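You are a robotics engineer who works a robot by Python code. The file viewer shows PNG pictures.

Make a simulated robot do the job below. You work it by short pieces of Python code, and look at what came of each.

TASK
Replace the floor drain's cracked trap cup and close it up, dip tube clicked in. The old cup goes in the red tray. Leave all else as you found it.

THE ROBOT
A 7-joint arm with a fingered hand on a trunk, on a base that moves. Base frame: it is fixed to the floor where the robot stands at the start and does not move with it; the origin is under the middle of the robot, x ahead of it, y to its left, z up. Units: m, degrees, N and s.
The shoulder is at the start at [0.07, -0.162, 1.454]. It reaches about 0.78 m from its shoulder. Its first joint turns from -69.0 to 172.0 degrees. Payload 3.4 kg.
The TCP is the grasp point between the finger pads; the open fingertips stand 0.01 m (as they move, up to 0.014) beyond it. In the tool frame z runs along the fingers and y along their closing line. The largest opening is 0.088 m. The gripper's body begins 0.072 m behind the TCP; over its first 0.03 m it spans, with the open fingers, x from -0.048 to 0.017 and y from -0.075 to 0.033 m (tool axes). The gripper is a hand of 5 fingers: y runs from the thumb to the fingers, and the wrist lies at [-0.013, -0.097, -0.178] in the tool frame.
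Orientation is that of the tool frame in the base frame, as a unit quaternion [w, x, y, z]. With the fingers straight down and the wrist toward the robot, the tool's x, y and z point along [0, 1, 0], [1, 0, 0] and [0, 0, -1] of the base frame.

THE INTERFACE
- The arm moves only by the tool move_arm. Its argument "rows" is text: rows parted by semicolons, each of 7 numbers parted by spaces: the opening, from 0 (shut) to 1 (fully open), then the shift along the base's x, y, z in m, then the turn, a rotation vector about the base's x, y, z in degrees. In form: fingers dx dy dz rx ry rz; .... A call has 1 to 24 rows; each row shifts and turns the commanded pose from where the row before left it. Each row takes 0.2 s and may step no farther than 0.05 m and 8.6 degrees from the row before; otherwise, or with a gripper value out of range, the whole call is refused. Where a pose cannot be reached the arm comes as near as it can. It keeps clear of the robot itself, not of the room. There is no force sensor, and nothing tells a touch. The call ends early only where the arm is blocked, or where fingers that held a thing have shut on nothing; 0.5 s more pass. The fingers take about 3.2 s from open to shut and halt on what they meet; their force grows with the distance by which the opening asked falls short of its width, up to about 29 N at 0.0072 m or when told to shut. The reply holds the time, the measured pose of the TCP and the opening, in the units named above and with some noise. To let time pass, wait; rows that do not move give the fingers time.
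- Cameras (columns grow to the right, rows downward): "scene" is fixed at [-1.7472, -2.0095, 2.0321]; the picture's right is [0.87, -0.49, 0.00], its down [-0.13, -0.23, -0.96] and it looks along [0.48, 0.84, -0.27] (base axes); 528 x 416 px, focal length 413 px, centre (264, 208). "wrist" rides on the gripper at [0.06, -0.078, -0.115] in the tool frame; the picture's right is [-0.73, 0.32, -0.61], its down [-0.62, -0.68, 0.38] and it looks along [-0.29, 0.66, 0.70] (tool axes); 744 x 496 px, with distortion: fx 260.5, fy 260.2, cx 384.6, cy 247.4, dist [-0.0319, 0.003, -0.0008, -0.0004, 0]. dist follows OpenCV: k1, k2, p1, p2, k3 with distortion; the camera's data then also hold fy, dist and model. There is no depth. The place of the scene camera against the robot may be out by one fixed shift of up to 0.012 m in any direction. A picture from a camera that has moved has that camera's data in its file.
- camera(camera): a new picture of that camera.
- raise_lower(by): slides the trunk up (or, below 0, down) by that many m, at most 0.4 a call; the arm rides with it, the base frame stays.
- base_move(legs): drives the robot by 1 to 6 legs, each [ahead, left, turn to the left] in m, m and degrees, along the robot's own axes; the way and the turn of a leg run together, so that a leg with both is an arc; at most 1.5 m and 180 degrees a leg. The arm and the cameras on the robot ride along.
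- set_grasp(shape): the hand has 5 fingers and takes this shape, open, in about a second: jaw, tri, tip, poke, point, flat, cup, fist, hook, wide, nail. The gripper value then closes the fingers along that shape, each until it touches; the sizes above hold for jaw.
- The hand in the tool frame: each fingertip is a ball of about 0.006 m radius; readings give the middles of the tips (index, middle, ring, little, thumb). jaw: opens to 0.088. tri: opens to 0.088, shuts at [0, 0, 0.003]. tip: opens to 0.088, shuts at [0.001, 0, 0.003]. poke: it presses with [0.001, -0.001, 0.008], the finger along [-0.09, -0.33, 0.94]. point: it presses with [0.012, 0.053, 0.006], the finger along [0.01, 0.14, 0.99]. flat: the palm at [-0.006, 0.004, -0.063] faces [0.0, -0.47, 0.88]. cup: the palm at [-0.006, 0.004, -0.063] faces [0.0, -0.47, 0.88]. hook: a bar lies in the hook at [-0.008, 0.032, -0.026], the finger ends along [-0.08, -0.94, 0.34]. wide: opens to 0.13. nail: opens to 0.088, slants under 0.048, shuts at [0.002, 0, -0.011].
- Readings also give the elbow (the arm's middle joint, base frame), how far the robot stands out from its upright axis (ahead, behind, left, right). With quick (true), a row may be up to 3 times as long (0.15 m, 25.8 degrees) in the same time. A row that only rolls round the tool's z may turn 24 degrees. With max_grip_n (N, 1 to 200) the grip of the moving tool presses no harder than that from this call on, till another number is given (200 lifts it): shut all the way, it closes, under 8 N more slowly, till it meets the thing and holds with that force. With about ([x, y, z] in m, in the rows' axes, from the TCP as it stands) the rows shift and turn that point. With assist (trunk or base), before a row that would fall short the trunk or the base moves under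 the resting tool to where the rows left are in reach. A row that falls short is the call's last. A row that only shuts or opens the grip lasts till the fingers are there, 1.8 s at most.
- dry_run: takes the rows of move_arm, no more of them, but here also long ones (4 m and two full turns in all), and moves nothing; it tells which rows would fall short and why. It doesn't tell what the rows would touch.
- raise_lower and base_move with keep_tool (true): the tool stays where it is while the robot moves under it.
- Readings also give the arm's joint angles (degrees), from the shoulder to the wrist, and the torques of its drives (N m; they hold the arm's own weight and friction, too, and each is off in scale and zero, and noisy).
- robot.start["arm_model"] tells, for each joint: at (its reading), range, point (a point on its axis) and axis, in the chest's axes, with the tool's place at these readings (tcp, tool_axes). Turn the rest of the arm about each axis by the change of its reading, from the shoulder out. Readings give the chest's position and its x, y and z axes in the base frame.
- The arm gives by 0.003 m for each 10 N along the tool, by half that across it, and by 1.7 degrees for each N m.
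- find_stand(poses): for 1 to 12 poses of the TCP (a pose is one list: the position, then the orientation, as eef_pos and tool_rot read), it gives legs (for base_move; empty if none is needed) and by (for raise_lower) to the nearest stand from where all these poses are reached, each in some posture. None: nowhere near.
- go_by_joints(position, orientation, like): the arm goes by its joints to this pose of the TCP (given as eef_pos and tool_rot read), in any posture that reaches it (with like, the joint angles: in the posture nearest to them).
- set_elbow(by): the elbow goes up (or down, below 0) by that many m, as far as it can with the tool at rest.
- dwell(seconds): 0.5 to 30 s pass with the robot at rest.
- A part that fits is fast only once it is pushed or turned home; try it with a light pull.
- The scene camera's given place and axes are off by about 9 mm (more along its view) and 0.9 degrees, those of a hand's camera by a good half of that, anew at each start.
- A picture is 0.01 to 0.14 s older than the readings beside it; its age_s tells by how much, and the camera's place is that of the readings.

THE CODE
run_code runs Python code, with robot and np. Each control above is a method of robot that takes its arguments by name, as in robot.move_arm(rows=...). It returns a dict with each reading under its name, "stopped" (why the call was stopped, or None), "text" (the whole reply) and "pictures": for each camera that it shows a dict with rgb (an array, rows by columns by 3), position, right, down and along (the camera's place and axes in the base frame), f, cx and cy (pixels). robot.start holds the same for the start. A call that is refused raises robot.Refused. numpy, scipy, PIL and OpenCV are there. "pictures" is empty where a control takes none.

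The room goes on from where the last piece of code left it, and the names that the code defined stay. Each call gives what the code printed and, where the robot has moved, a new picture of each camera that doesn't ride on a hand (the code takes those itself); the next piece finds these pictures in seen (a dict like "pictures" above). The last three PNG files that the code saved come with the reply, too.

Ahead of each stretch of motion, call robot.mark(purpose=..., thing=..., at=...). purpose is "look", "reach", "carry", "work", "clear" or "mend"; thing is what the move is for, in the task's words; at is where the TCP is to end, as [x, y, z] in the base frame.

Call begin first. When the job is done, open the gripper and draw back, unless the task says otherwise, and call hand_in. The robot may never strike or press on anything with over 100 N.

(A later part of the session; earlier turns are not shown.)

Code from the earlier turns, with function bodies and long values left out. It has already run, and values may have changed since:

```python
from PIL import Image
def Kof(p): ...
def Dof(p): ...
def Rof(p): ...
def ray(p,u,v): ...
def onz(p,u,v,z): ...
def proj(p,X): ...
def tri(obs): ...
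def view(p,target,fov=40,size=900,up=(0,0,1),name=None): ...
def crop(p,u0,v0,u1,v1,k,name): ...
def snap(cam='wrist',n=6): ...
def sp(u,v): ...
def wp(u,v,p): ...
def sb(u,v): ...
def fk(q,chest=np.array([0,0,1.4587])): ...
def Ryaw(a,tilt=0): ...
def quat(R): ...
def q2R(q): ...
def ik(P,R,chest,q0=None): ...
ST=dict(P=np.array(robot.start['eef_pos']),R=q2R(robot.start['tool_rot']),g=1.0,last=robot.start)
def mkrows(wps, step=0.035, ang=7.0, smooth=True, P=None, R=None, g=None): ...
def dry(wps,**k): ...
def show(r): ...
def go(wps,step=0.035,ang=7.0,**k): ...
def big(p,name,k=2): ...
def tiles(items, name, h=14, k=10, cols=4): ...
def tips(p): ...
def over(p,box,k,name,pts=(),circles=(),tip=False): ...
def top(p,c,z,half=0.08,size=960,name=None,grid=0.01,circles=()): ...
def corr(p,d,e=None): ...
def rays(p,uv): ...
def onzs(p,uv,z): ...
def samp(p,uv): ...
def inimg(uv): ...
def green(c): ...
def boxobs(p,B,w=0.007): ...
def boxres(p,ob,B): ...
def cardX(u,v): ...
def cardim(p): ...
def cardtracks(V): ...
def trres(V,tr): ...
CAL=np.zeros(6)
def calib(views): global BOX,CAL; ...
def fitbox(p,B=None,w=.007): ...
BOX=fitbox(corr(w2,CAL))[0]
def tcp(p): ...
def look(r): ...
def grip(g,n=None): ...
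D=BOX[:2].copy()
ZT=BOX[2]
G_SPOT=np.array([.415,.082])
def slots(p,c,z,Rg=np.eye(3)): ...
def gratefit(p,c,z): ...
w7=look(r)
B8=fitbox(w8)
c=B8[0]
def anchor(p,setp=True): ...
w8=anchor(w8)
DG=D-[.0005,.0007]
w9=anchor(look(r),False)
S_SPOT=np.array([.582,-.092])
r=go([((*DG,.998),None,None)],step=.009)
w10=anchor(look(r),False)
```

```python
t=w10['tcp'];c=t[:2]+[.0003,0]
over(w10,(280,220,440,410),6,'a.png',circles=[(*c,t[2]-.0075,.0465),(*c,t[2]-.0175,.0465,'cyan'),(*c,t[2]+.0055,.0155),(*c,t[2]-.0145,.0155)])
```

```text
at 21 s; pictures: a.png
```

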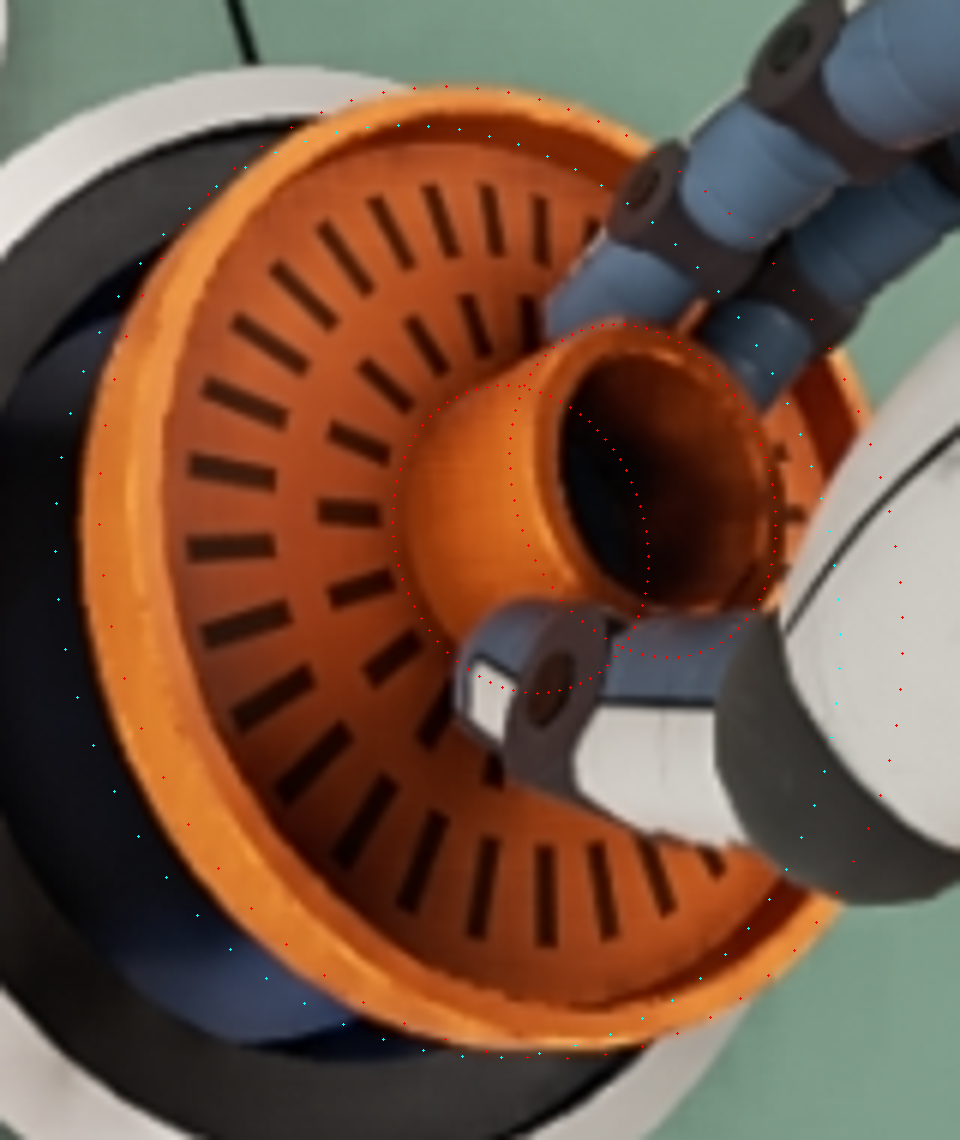

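```python
r=go([((S_SPOT[0]-.005,S_SPOT[1]+.005,.994),None,None),((*S_SPOT,.985),None,None)],step=.025)
w11=anchor(look(r))
r=go([((*S_SPOT,.9785),None,None)],step=.004)
w12=anchor(look(r),False)
big(w12,'a.png')
Image.fromarray(np.hstack([p['rgb'][220:410,280:440] for p in (w11,w12)])).resize((1600,950),Image.BICUBIC).save('b.png')
top(w12,D,ZT-.034,name='c.png');
```

```text
t 22.3 stop None pos [0.5817, -0.0874, 0.9838] err mm [-0.3  4.6 -1.2] rot err [ 0.2  0.2 -0.1] gap 0.0241 
 q [37.8, 16.1, -40.1, 53.8, 52.0, -45.5, -28.4] tau [12.48, 0.53, 2.27, 4.03, 0.18, 0.5, 0.0]
tcp by cam [ 0.5821 -0.09    0.9825]
anchor n 62 res 0.26 shift [-0.   1.6  1.1] yaw -0.09 tcp [ 0.582  -0.0884  0.9836] rel drain [ 85.3 -85.4  22.3] vs cmd [ 0.   3.6 -1.4]
t 23.4 stop None pos [0.583, -0.093, 0.9773] err mm [ 1.  -1.  -1.2] rot err [ 0.2  0.2 -0.1] gap 0.0241 
 q [38.0, 15.9, -39.9, 51.9, 53.1, -44.6, -30.4] tau [11.53, 1.5, 2.35, 4.25, 0.12, 0.42, 0.06]
tcp by cam [ 0.5825 -0.0928  0.978 ]
anchor n 61 res 0.24 shift [-0.1 -0.3  0. ] yaw -0.12 tcp [ 0.5824 -0.0931  0.9781] rel drain [ 85.7 -90.   16.7] vs cmd [ 0.4 -1.1 -0.4]
at 23 s; pictures: scene, a.png, b.png, c.png
```

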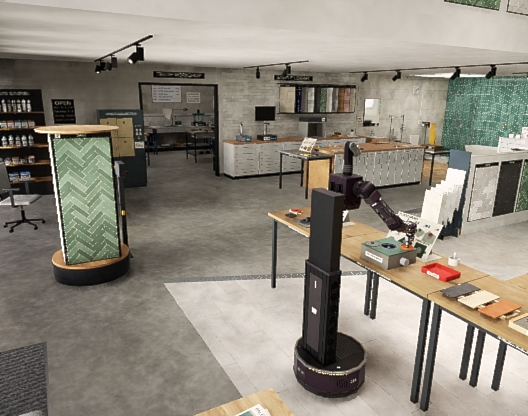

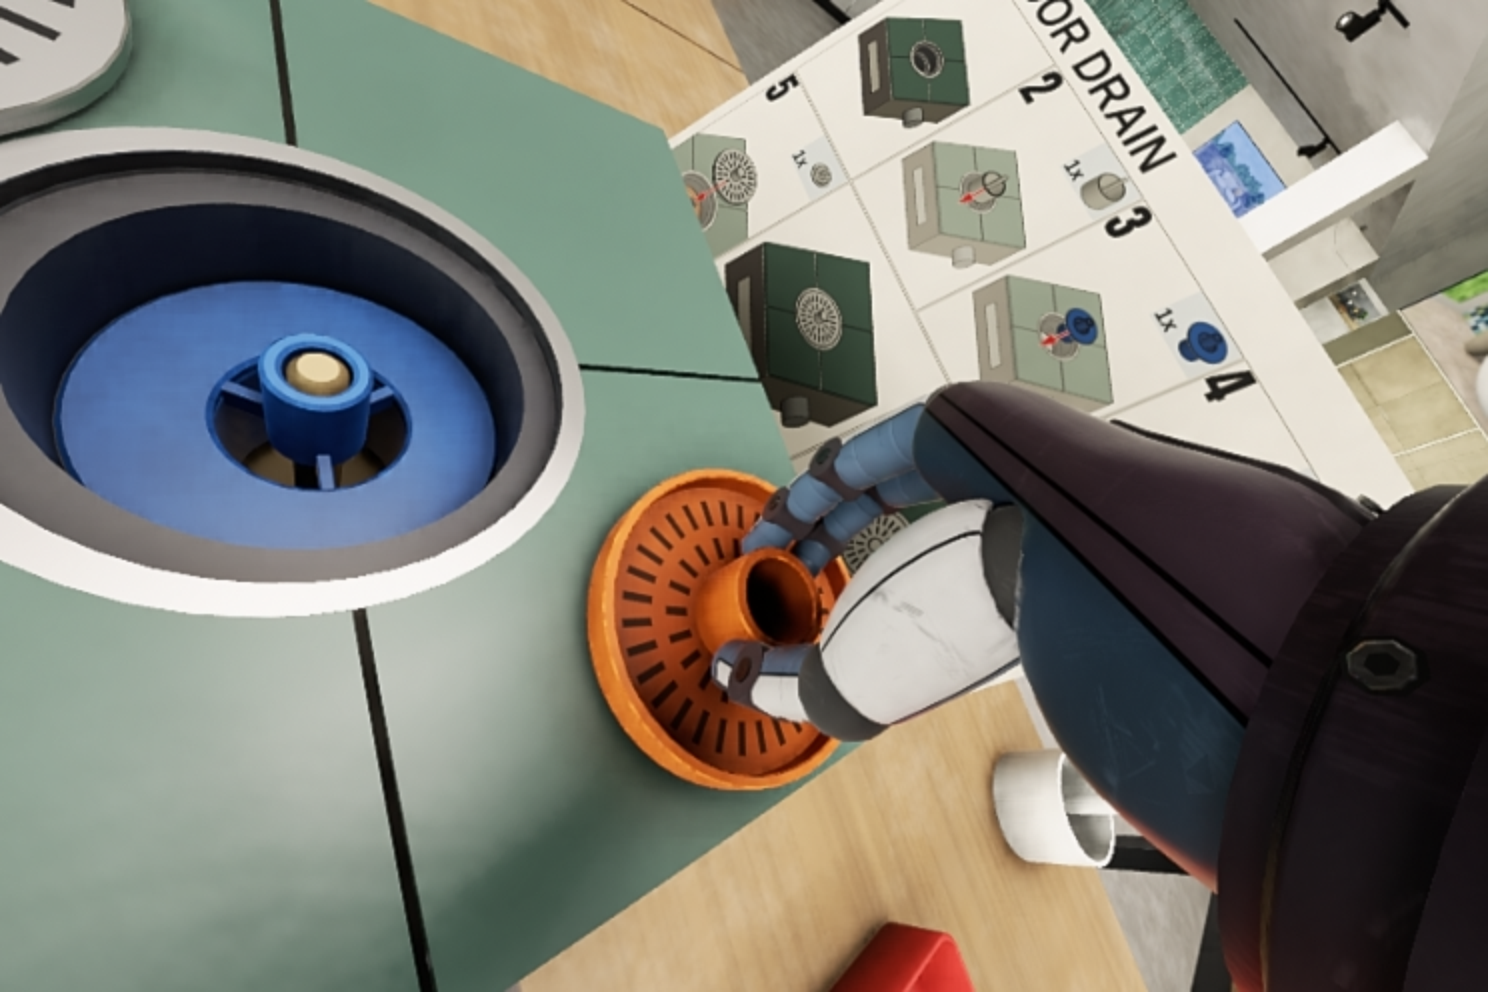

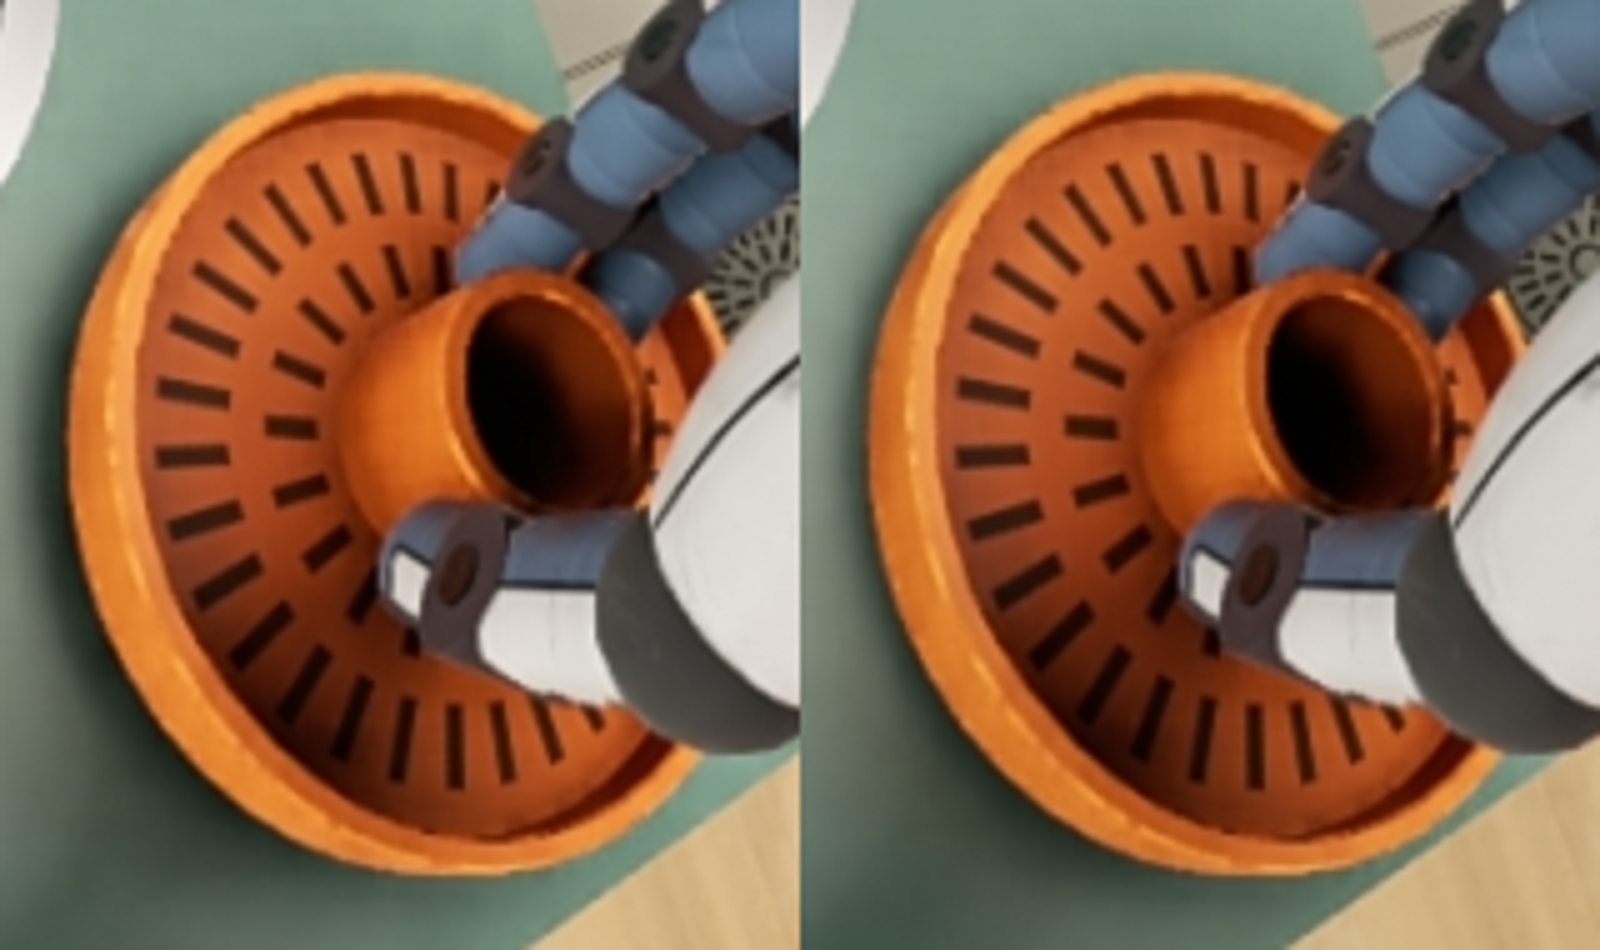

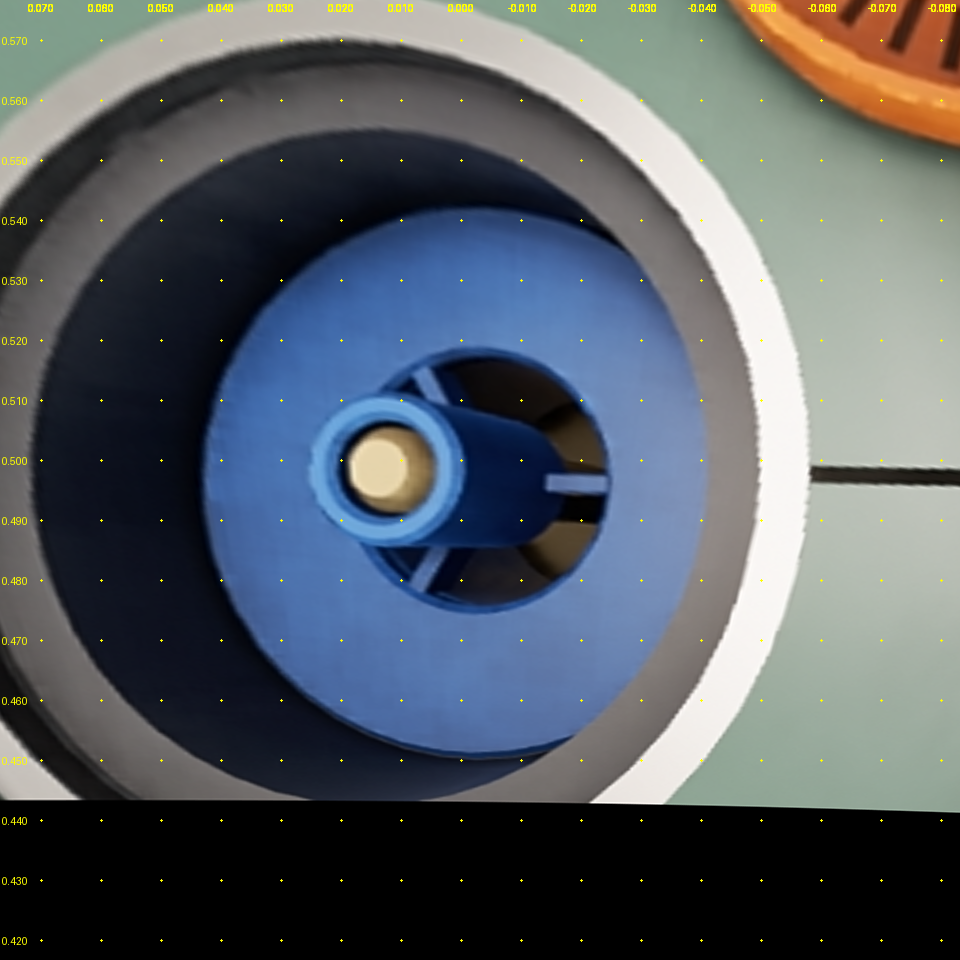

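```python
robot.mark(purpose='clear',thing='strainer',at=[*S_SPOT,1.005])
r=grip(.46)
r=go([((*S_SPOT,1.005),None,.48)],step=.012)
w13=anchor(look(r),False)
robot.mark(purpose='reach',thing='dip tube',at=[*DG,.944])
r=go([((D[0]+.012,D[1]-.012,.998),None,.46),((*DG,.98),None,.44),((*DG,.968),None,.44)],step=.025)
w14=anchor(look(r),False)
r=go([((*DG,.944),None,.40)],step=.008)
w15=anchor(look(r),False)
over(w15,(230,150,470,430),4,'a.png',tip=True,circles=[(*D,ZT-.034,.046),(*D,ZT-.011,.011)])
top(w13,S_SPOT,ZT+.003,name='b.png');
```

```text
t 24.7 stop None pos [0.5829, -0.0931, 0.9774] err mm [ 0.9 -1.1 -1.1] rot err [ 0.2  0.2 -0.1] gap 0.0407 
 q [38.0, 15.9, -39.9, 51.9, 53.1, -44.6, -30.4] tau [11.68, 1.08, 2.39, 3.91, 0.13, 0.37, 0.02]
 tips [[0.0065, 0.0264, 0.0029], [-0.0069, 0.0261, 0.0025], [0.0005, -0.0264, 0.0022]]
t 25.7 stop None pos [0.5832, -0.0925, 1.006] err mm [ 1.2 -0.5  1. ] rot err [ 0.   0.1 -0.1] gap 0.0421 
 q [37.9, 18.4, -39.7, 59.6, 50.8, -49.2, -24.9] tau [11.27, 1.51, 2.84, 3.91, 0.22, 0.34, 0.01]
tcp by cam [ 0.5834 -0.0942  1.0042]
anchor n 69 res 0.18 shift [-0.7 -0.   0.9] yaw -0.13 tcp [ 0.5827 -0.0942  1.005 ] rel drain [ 86.  -91.1  43.7] vs cmd [ 0.7 -2.2  0. ]
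t 27.4 stop None pos [0.4948, -0.0056, 0.9693] err mm [-1.4 -1.8  1.3] rot err [ 0.2  0.2 -0.1] gap 0.0397 
 q [24.3, 14.6, -43.7, 77.0, 29.8, -49.5, -4.6] tau [9.34, -0.55, 2.27, 4.67, -0.06, 0.36, 0.07]
tcp by cam [ 0.4957 -0.0053  0.9683]
anchor n 55 res 0.27 shift [-0.2 -1.2  0.7] yaw 0.04 tcp [ 0.4955 -0.0065  0.9689] rel drain [-1.2 -3.4  7.6] vs cmd [-0.7 -2.7  0.9]
t 28.4 stop None pos [0.4966, -0.0047, 0.9436] err mm [ 0.4 -0.9 -0.4] rot err [0.2 0.1 0.2] gap 0.0347 
 q [24.5, 13.0, -44.4, 70.3, 30.8, -44.4, -7.4] tau [9.49, -0.81, 2.15, 4.21, 0.05, 0.46, 0.02]
tcp by cam [ 0.4972 -0.0066  0.9439]
anchor n 52 res 0.32 shift [-0.5  0.3  0.7] yaw -0.03 tcp [ 0.4967 -0.0063  0.9446] rel drain [  0.   -3.2 -16.7] vs cmd [ 0.5 -2.5  0.6]
at 28 s; pictures: scene, a.png, b.png
```

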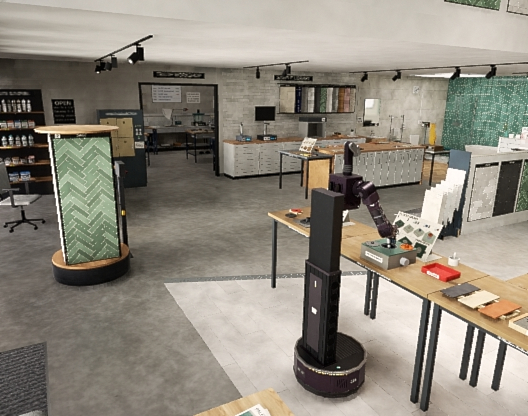

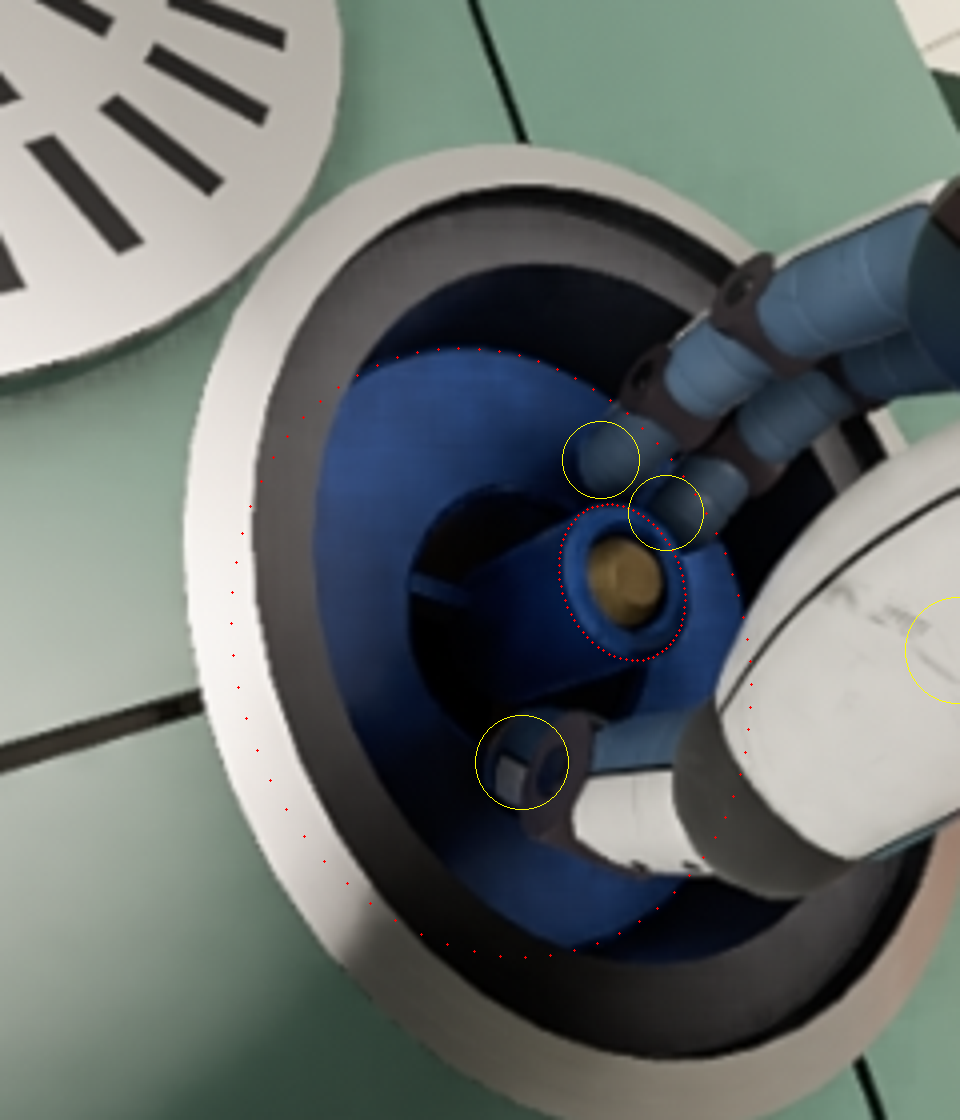

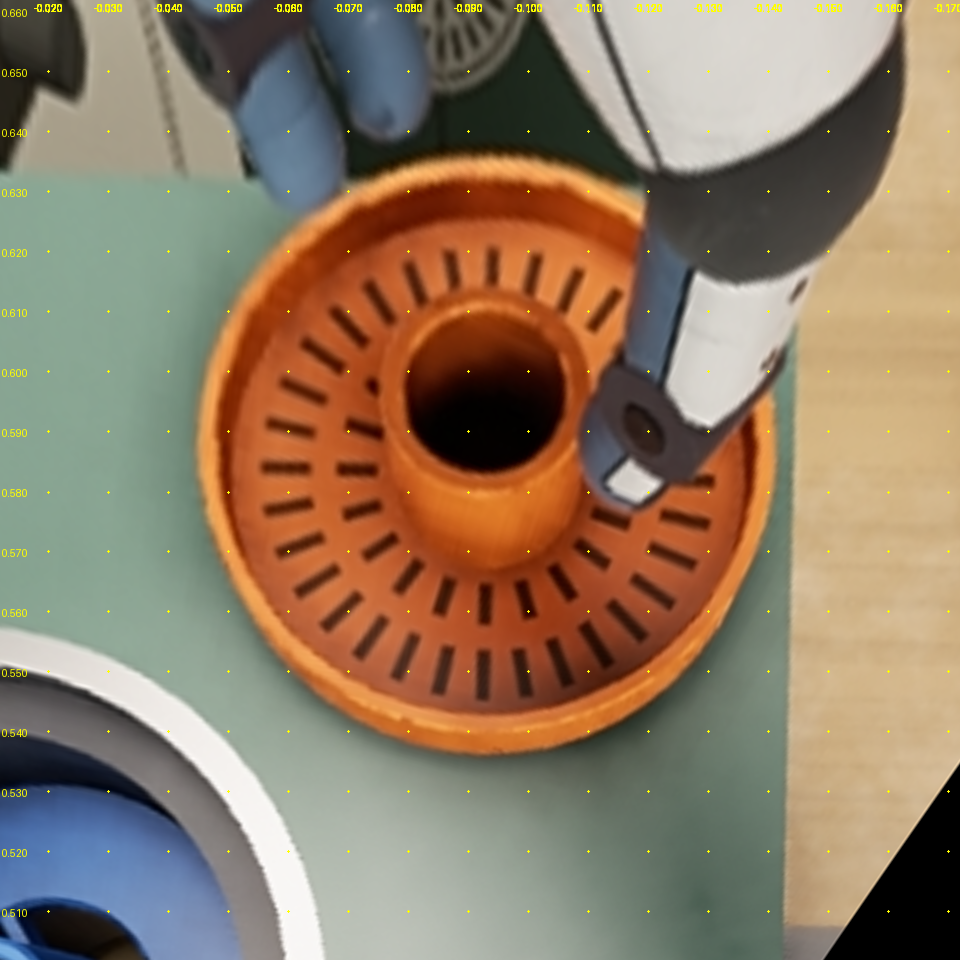

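```python
S_AT=np.array([.583,-.0934])
ST['P']=w15['tcp'].copy()
r=go([((*DG,.9435),None,.32)])
r=grip(0,29)
w16=anchor(look(r),False)
robot.mark(purpose='work',thing='dip tube',at=[*DG,.956])
r=go([((*DG,.956),None,None)],step=.0025)
w17=anchor(look(r),False)
def side(ps,name,box=(270,200,440,420),k=5):
    a=np.hstack([p['rgb'][box[1]:box[3],box[0]:box[2]] for p in ps]);Image.fromarray(a).resize((a.shape[1]*k,a.shape[0]*k),Image.BICUBIC).save(name)
side([w16,w17],'a.png');print(r['fingertips'])
```

```text
t 29.1 stop None pos [0.4963, -0.0016, 0.9441] err mm [0.1 2.2 0.6] rot err [0.2 0.2 0.1] gap 0.0278 
 q [24.5, 12.6, -44.5, 70.1, 30.3, -44.3, -7.1] tau [8.94, -0.26, 2.31, 4.8, 0.08, 0.61, 0.03]
t 30.7 stop None pos [0.4971, -0.0026, 0.9432] err mm [ 0.9  1.2 -0.3] rot err [0.  0.1 0.1] gap 0.0111 
 q [24.5, 12.6, -44.5, 70.0, 30.2, -44.2, -7.0] tau [8.88, -1.53, 1.9, 4.83, 0.04, 0.58, 0.09]
 tips [[0.0073, 0.0124, 0.0032], [-0.0049, 0.0128, 0.0035], [0.0007, -0.0136, 0.0028]]
tcp by cam [ 0.4972 -0.004   0.9424]
anchor n 52 res 0.3 shift [ 0.1 -0.6  0.7] yaw 0.08 tcp [ 0.4973 -0.0046  0.9431] rel drain [  0.6  -1.5 -18.2] vs cmd [ 1.1 -0.8 -0.4]
t 32.2 stop None pos [0.4957, -0.0032, 0.9561] err mm [-0.5  0.6  0.1] rot err [0.2 0.2 0.1] gap 0.0112 
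 q [24.4, 13.4, -44.1, 73.3, 29.9, -46.8, -5.9] tau [9.73, -0.97, 2.22, 4.32, 0.11, 0.53, -0.01]
tcp by cam [ 0.4957 -0.0034  0.9553]
anchor n 52 res 0.32 shift [ 0.2 -0.5  0.3] yaw 0.02 tcp [ 0.4959 -0.0039  0.9556] rel drain [-0.8 -0.8 -5.8] vs cmd [-0.3 -0.1 -0.4]
[[0.0053, 0.0122, 0.0023], [-0.0087, 0.0119, 0.0039], [-0.0218, -0.0042, -0.0552], [-0.0308, -0.0043, -0.0595], [-0.0006, -0.0127, 0.0017]]
at 32 s; pictures: scene, a.png
```

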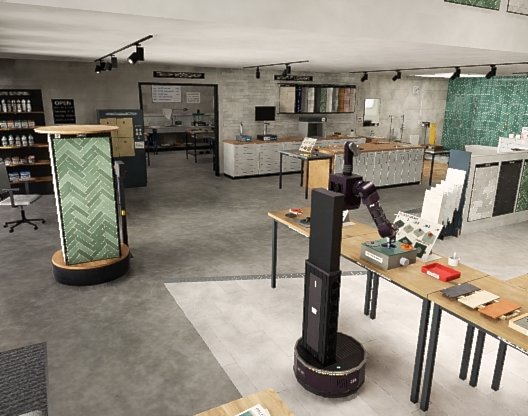

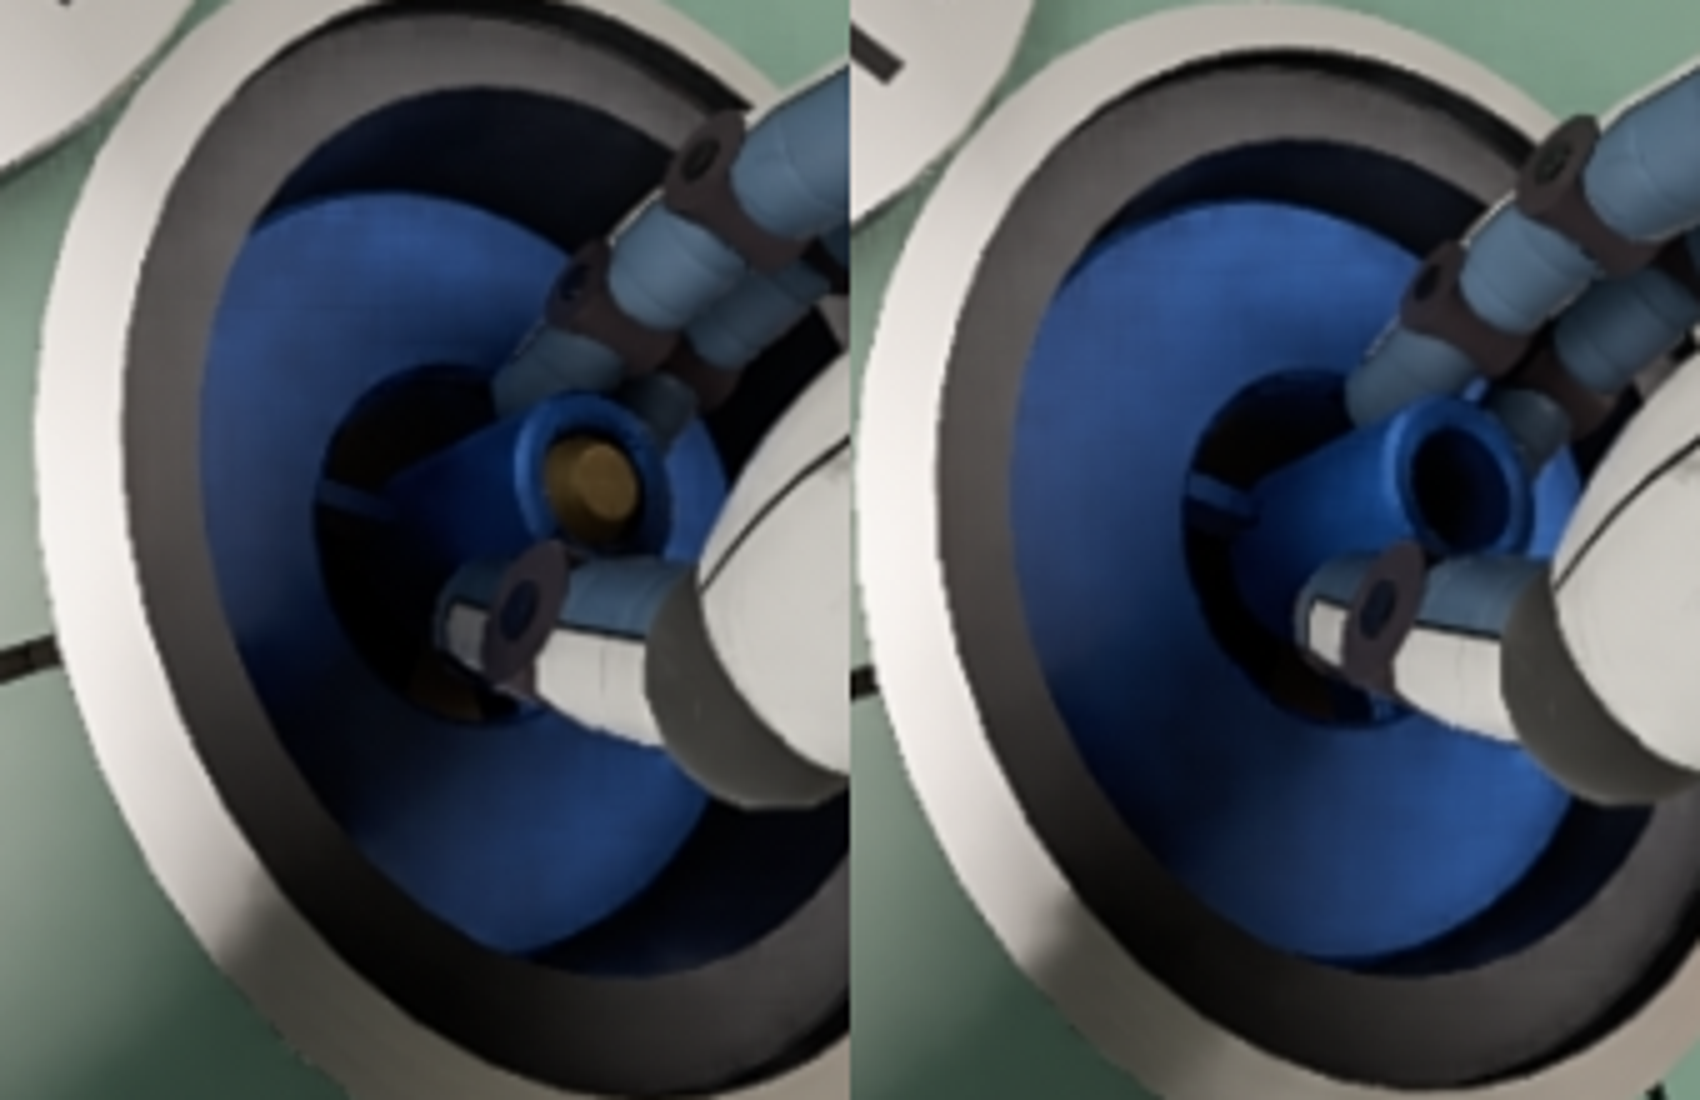

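```python
T_SPOT=np.array([.590,.088])
dry([((*DG,1.045),None,None),((*T_SPOT,1.04),None,None),((*T_SPOT,1.01),None,None)])
sA=snap('scene',8)
robot.mark(purpose='carry',thing='dip tube',at=[*T_SPOT,1.02])
r=go([((*DG,1.045),None,None)],step=.012)
w18=anchor(look(r),False);sB=snap('scene',8)
big(w18,'a.png')
side([sA,sB],'b.png',(368,222,418,262),16)
view(w12,onz(w12,602,172,1.08),10,900,name='c.png');
```

```text
8 every row is in reach
t 34.2 stop None pos [0.4977, -0.0024, 1.0448] err mm [ 1.5  1.4 -0.2] rot err [0.2 0.2 0.1] gap 0.0111 
 q [26.7, 17.0, -41.8, 91.9, 29.6, -63.9, 1.2] tau [10.05, 0.02, 2.71, 4.23, 0.02, 0.54, 0.01]
tcp by cam [ 0.4975 -0.002   1.0439]
anchor n 58 res 0.18 shift [-1.1 -0.7  1.4] yaw 0.04 tcp [ 0.4964 -0.0027  1.0453] rel drain [-0.3  0.4 83.9] vs cmd [0.2 1.1 0.3]
at 34 s; pictures: scene, a.png, b.png, c.png
```

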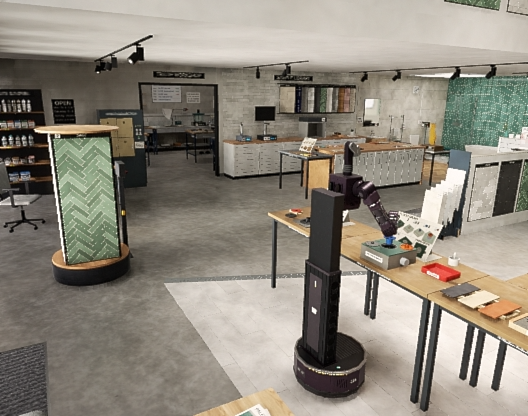

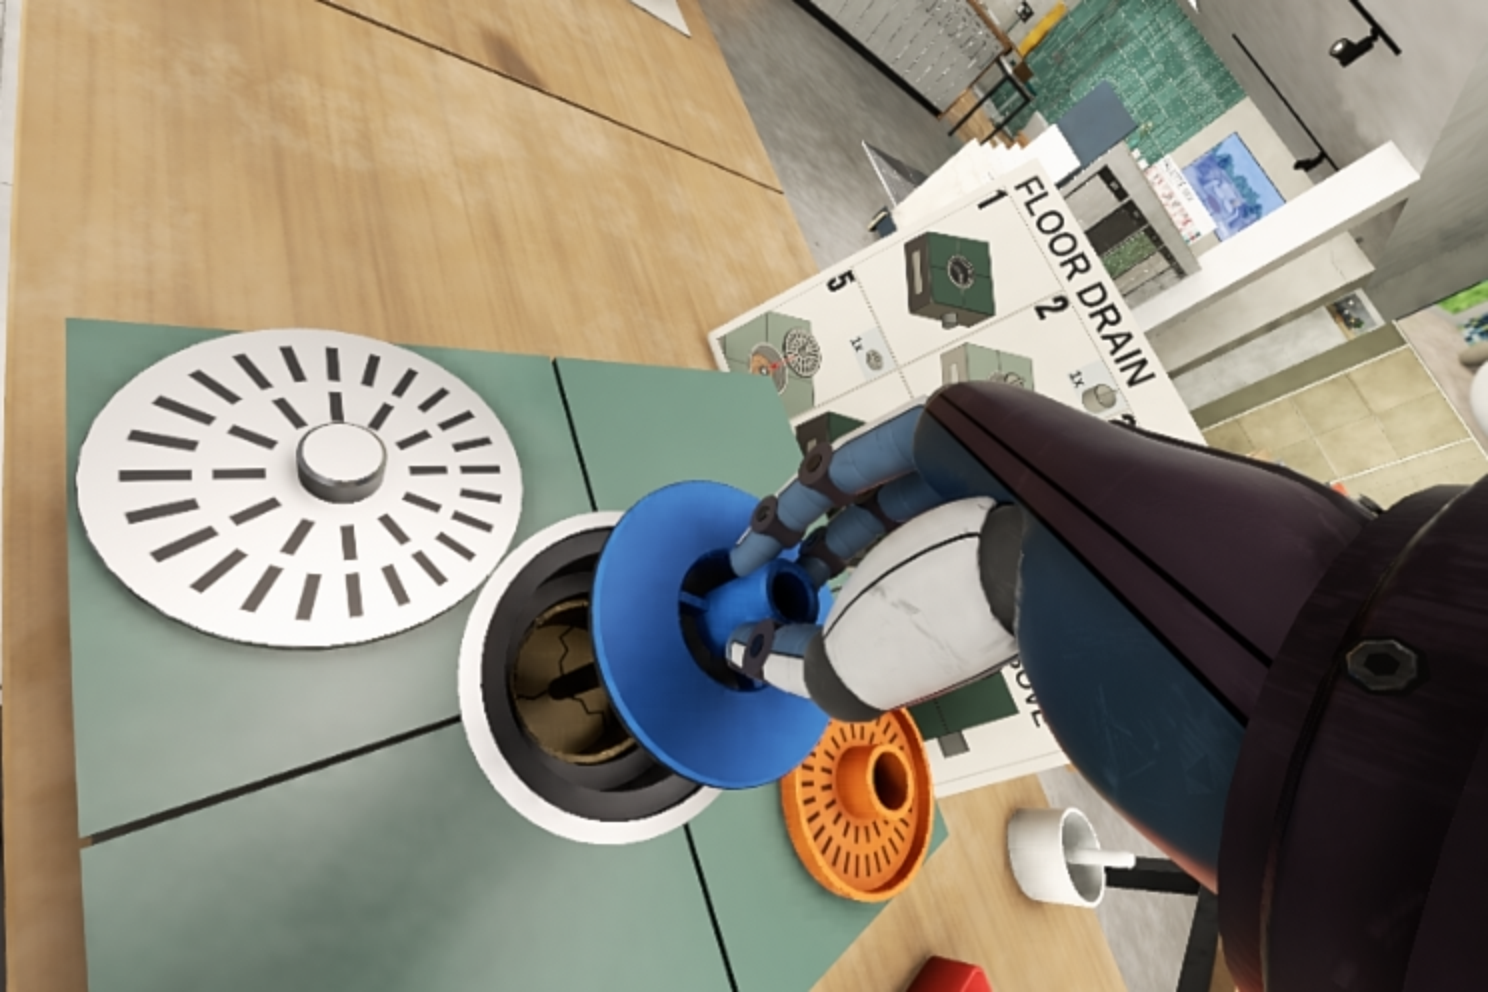

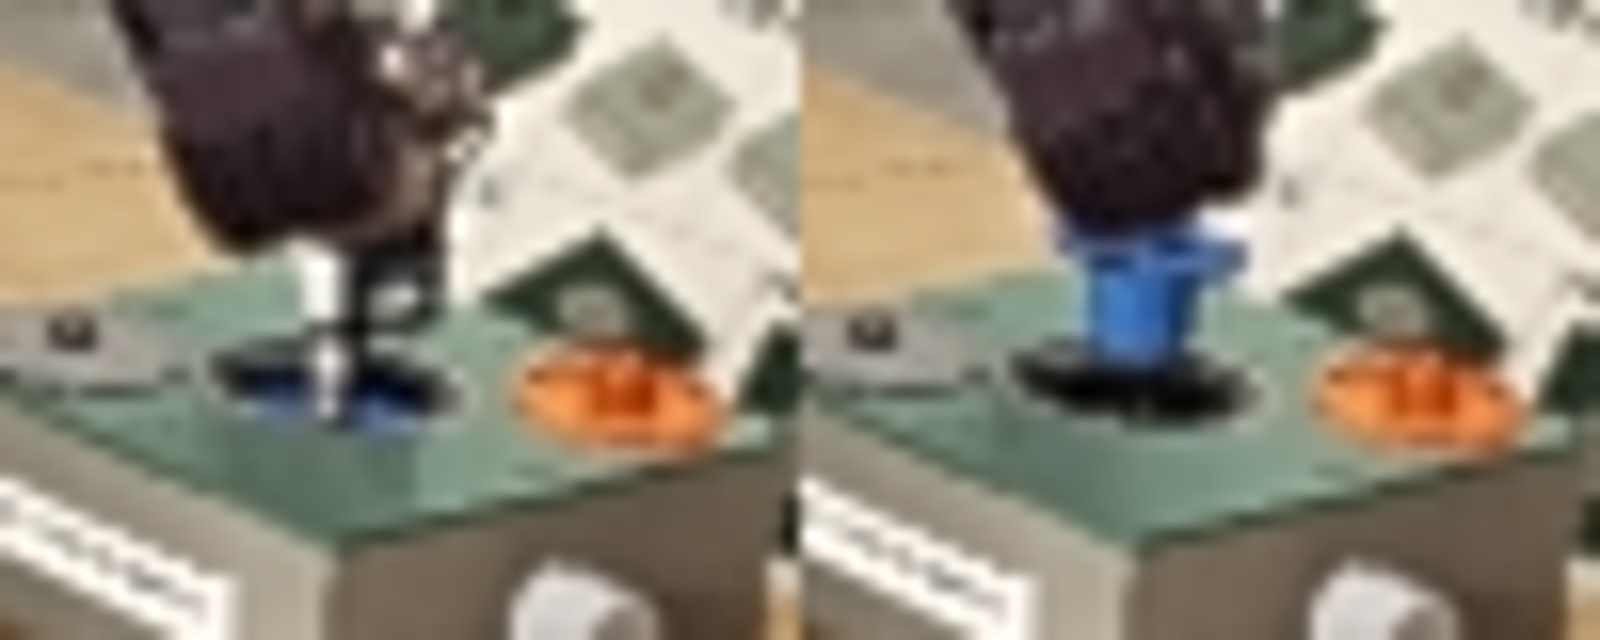

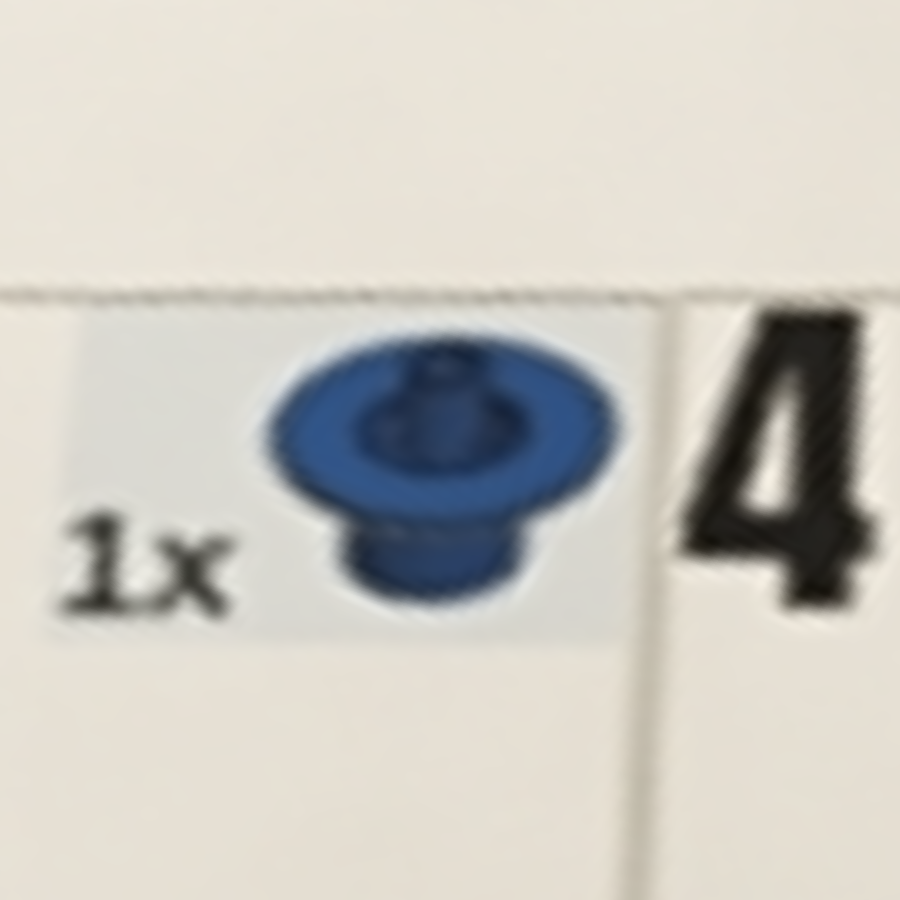

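```python
r=go([((T_SPOT[0]-.006,T_SPOT[1]-.006,1.043),None,None),((*T_SPOT,1.036),None,None)],step=.022)
r=go([((*T_SPOT,1.024),None,None)],step=.004)
w19=anchor(look(r),False)
side([w18,w19],'a.png')
sC=snap('scene',8);side([sB,sC],'b.png',(368,212,418,262),16)
top(w19,D,ZT-.05,name='c.png');
```

```text
t 36.3 stop None pos [0.5906, 0.0916, 1.0357] err mm [ 0.6  3.6 -0.3] rot err [0.2 0.1 0.2] gap 0.0103 
 q [46.9, -3.6, -48.4, 47.0, 34.6, -48.1, -5.3] tau [12.57, -2.38, 2.16, 4.41, 0.0, 0.58, 0.03]
t 37.5 stop None pos [0.5914, 0.0893, 1.0243] err mm [1.4 1.3 0.3] rot err [0.  0.1 0.2] gap 0.0117 
 q [48.9, -2.9, -55.3, 43.4, 39.9, -43.6, -3.7] tau [12.62, -2.33, 2.4, 4.07, -0.08, 0.38, 0.08]
tcp by cam [0.5912 0.0895 1.0242]
anchor n 31 res 0.06 shift [-0.7  0.  -0.2] yaw -0.03 tcp [0.5906 0.0895 1.0239] rel drain [93.9 92.6 62.6] vs cmd [ 0.6  1.5 -0.1]
at 37 s; pictures: scene, a.png, b.png, c.png
```

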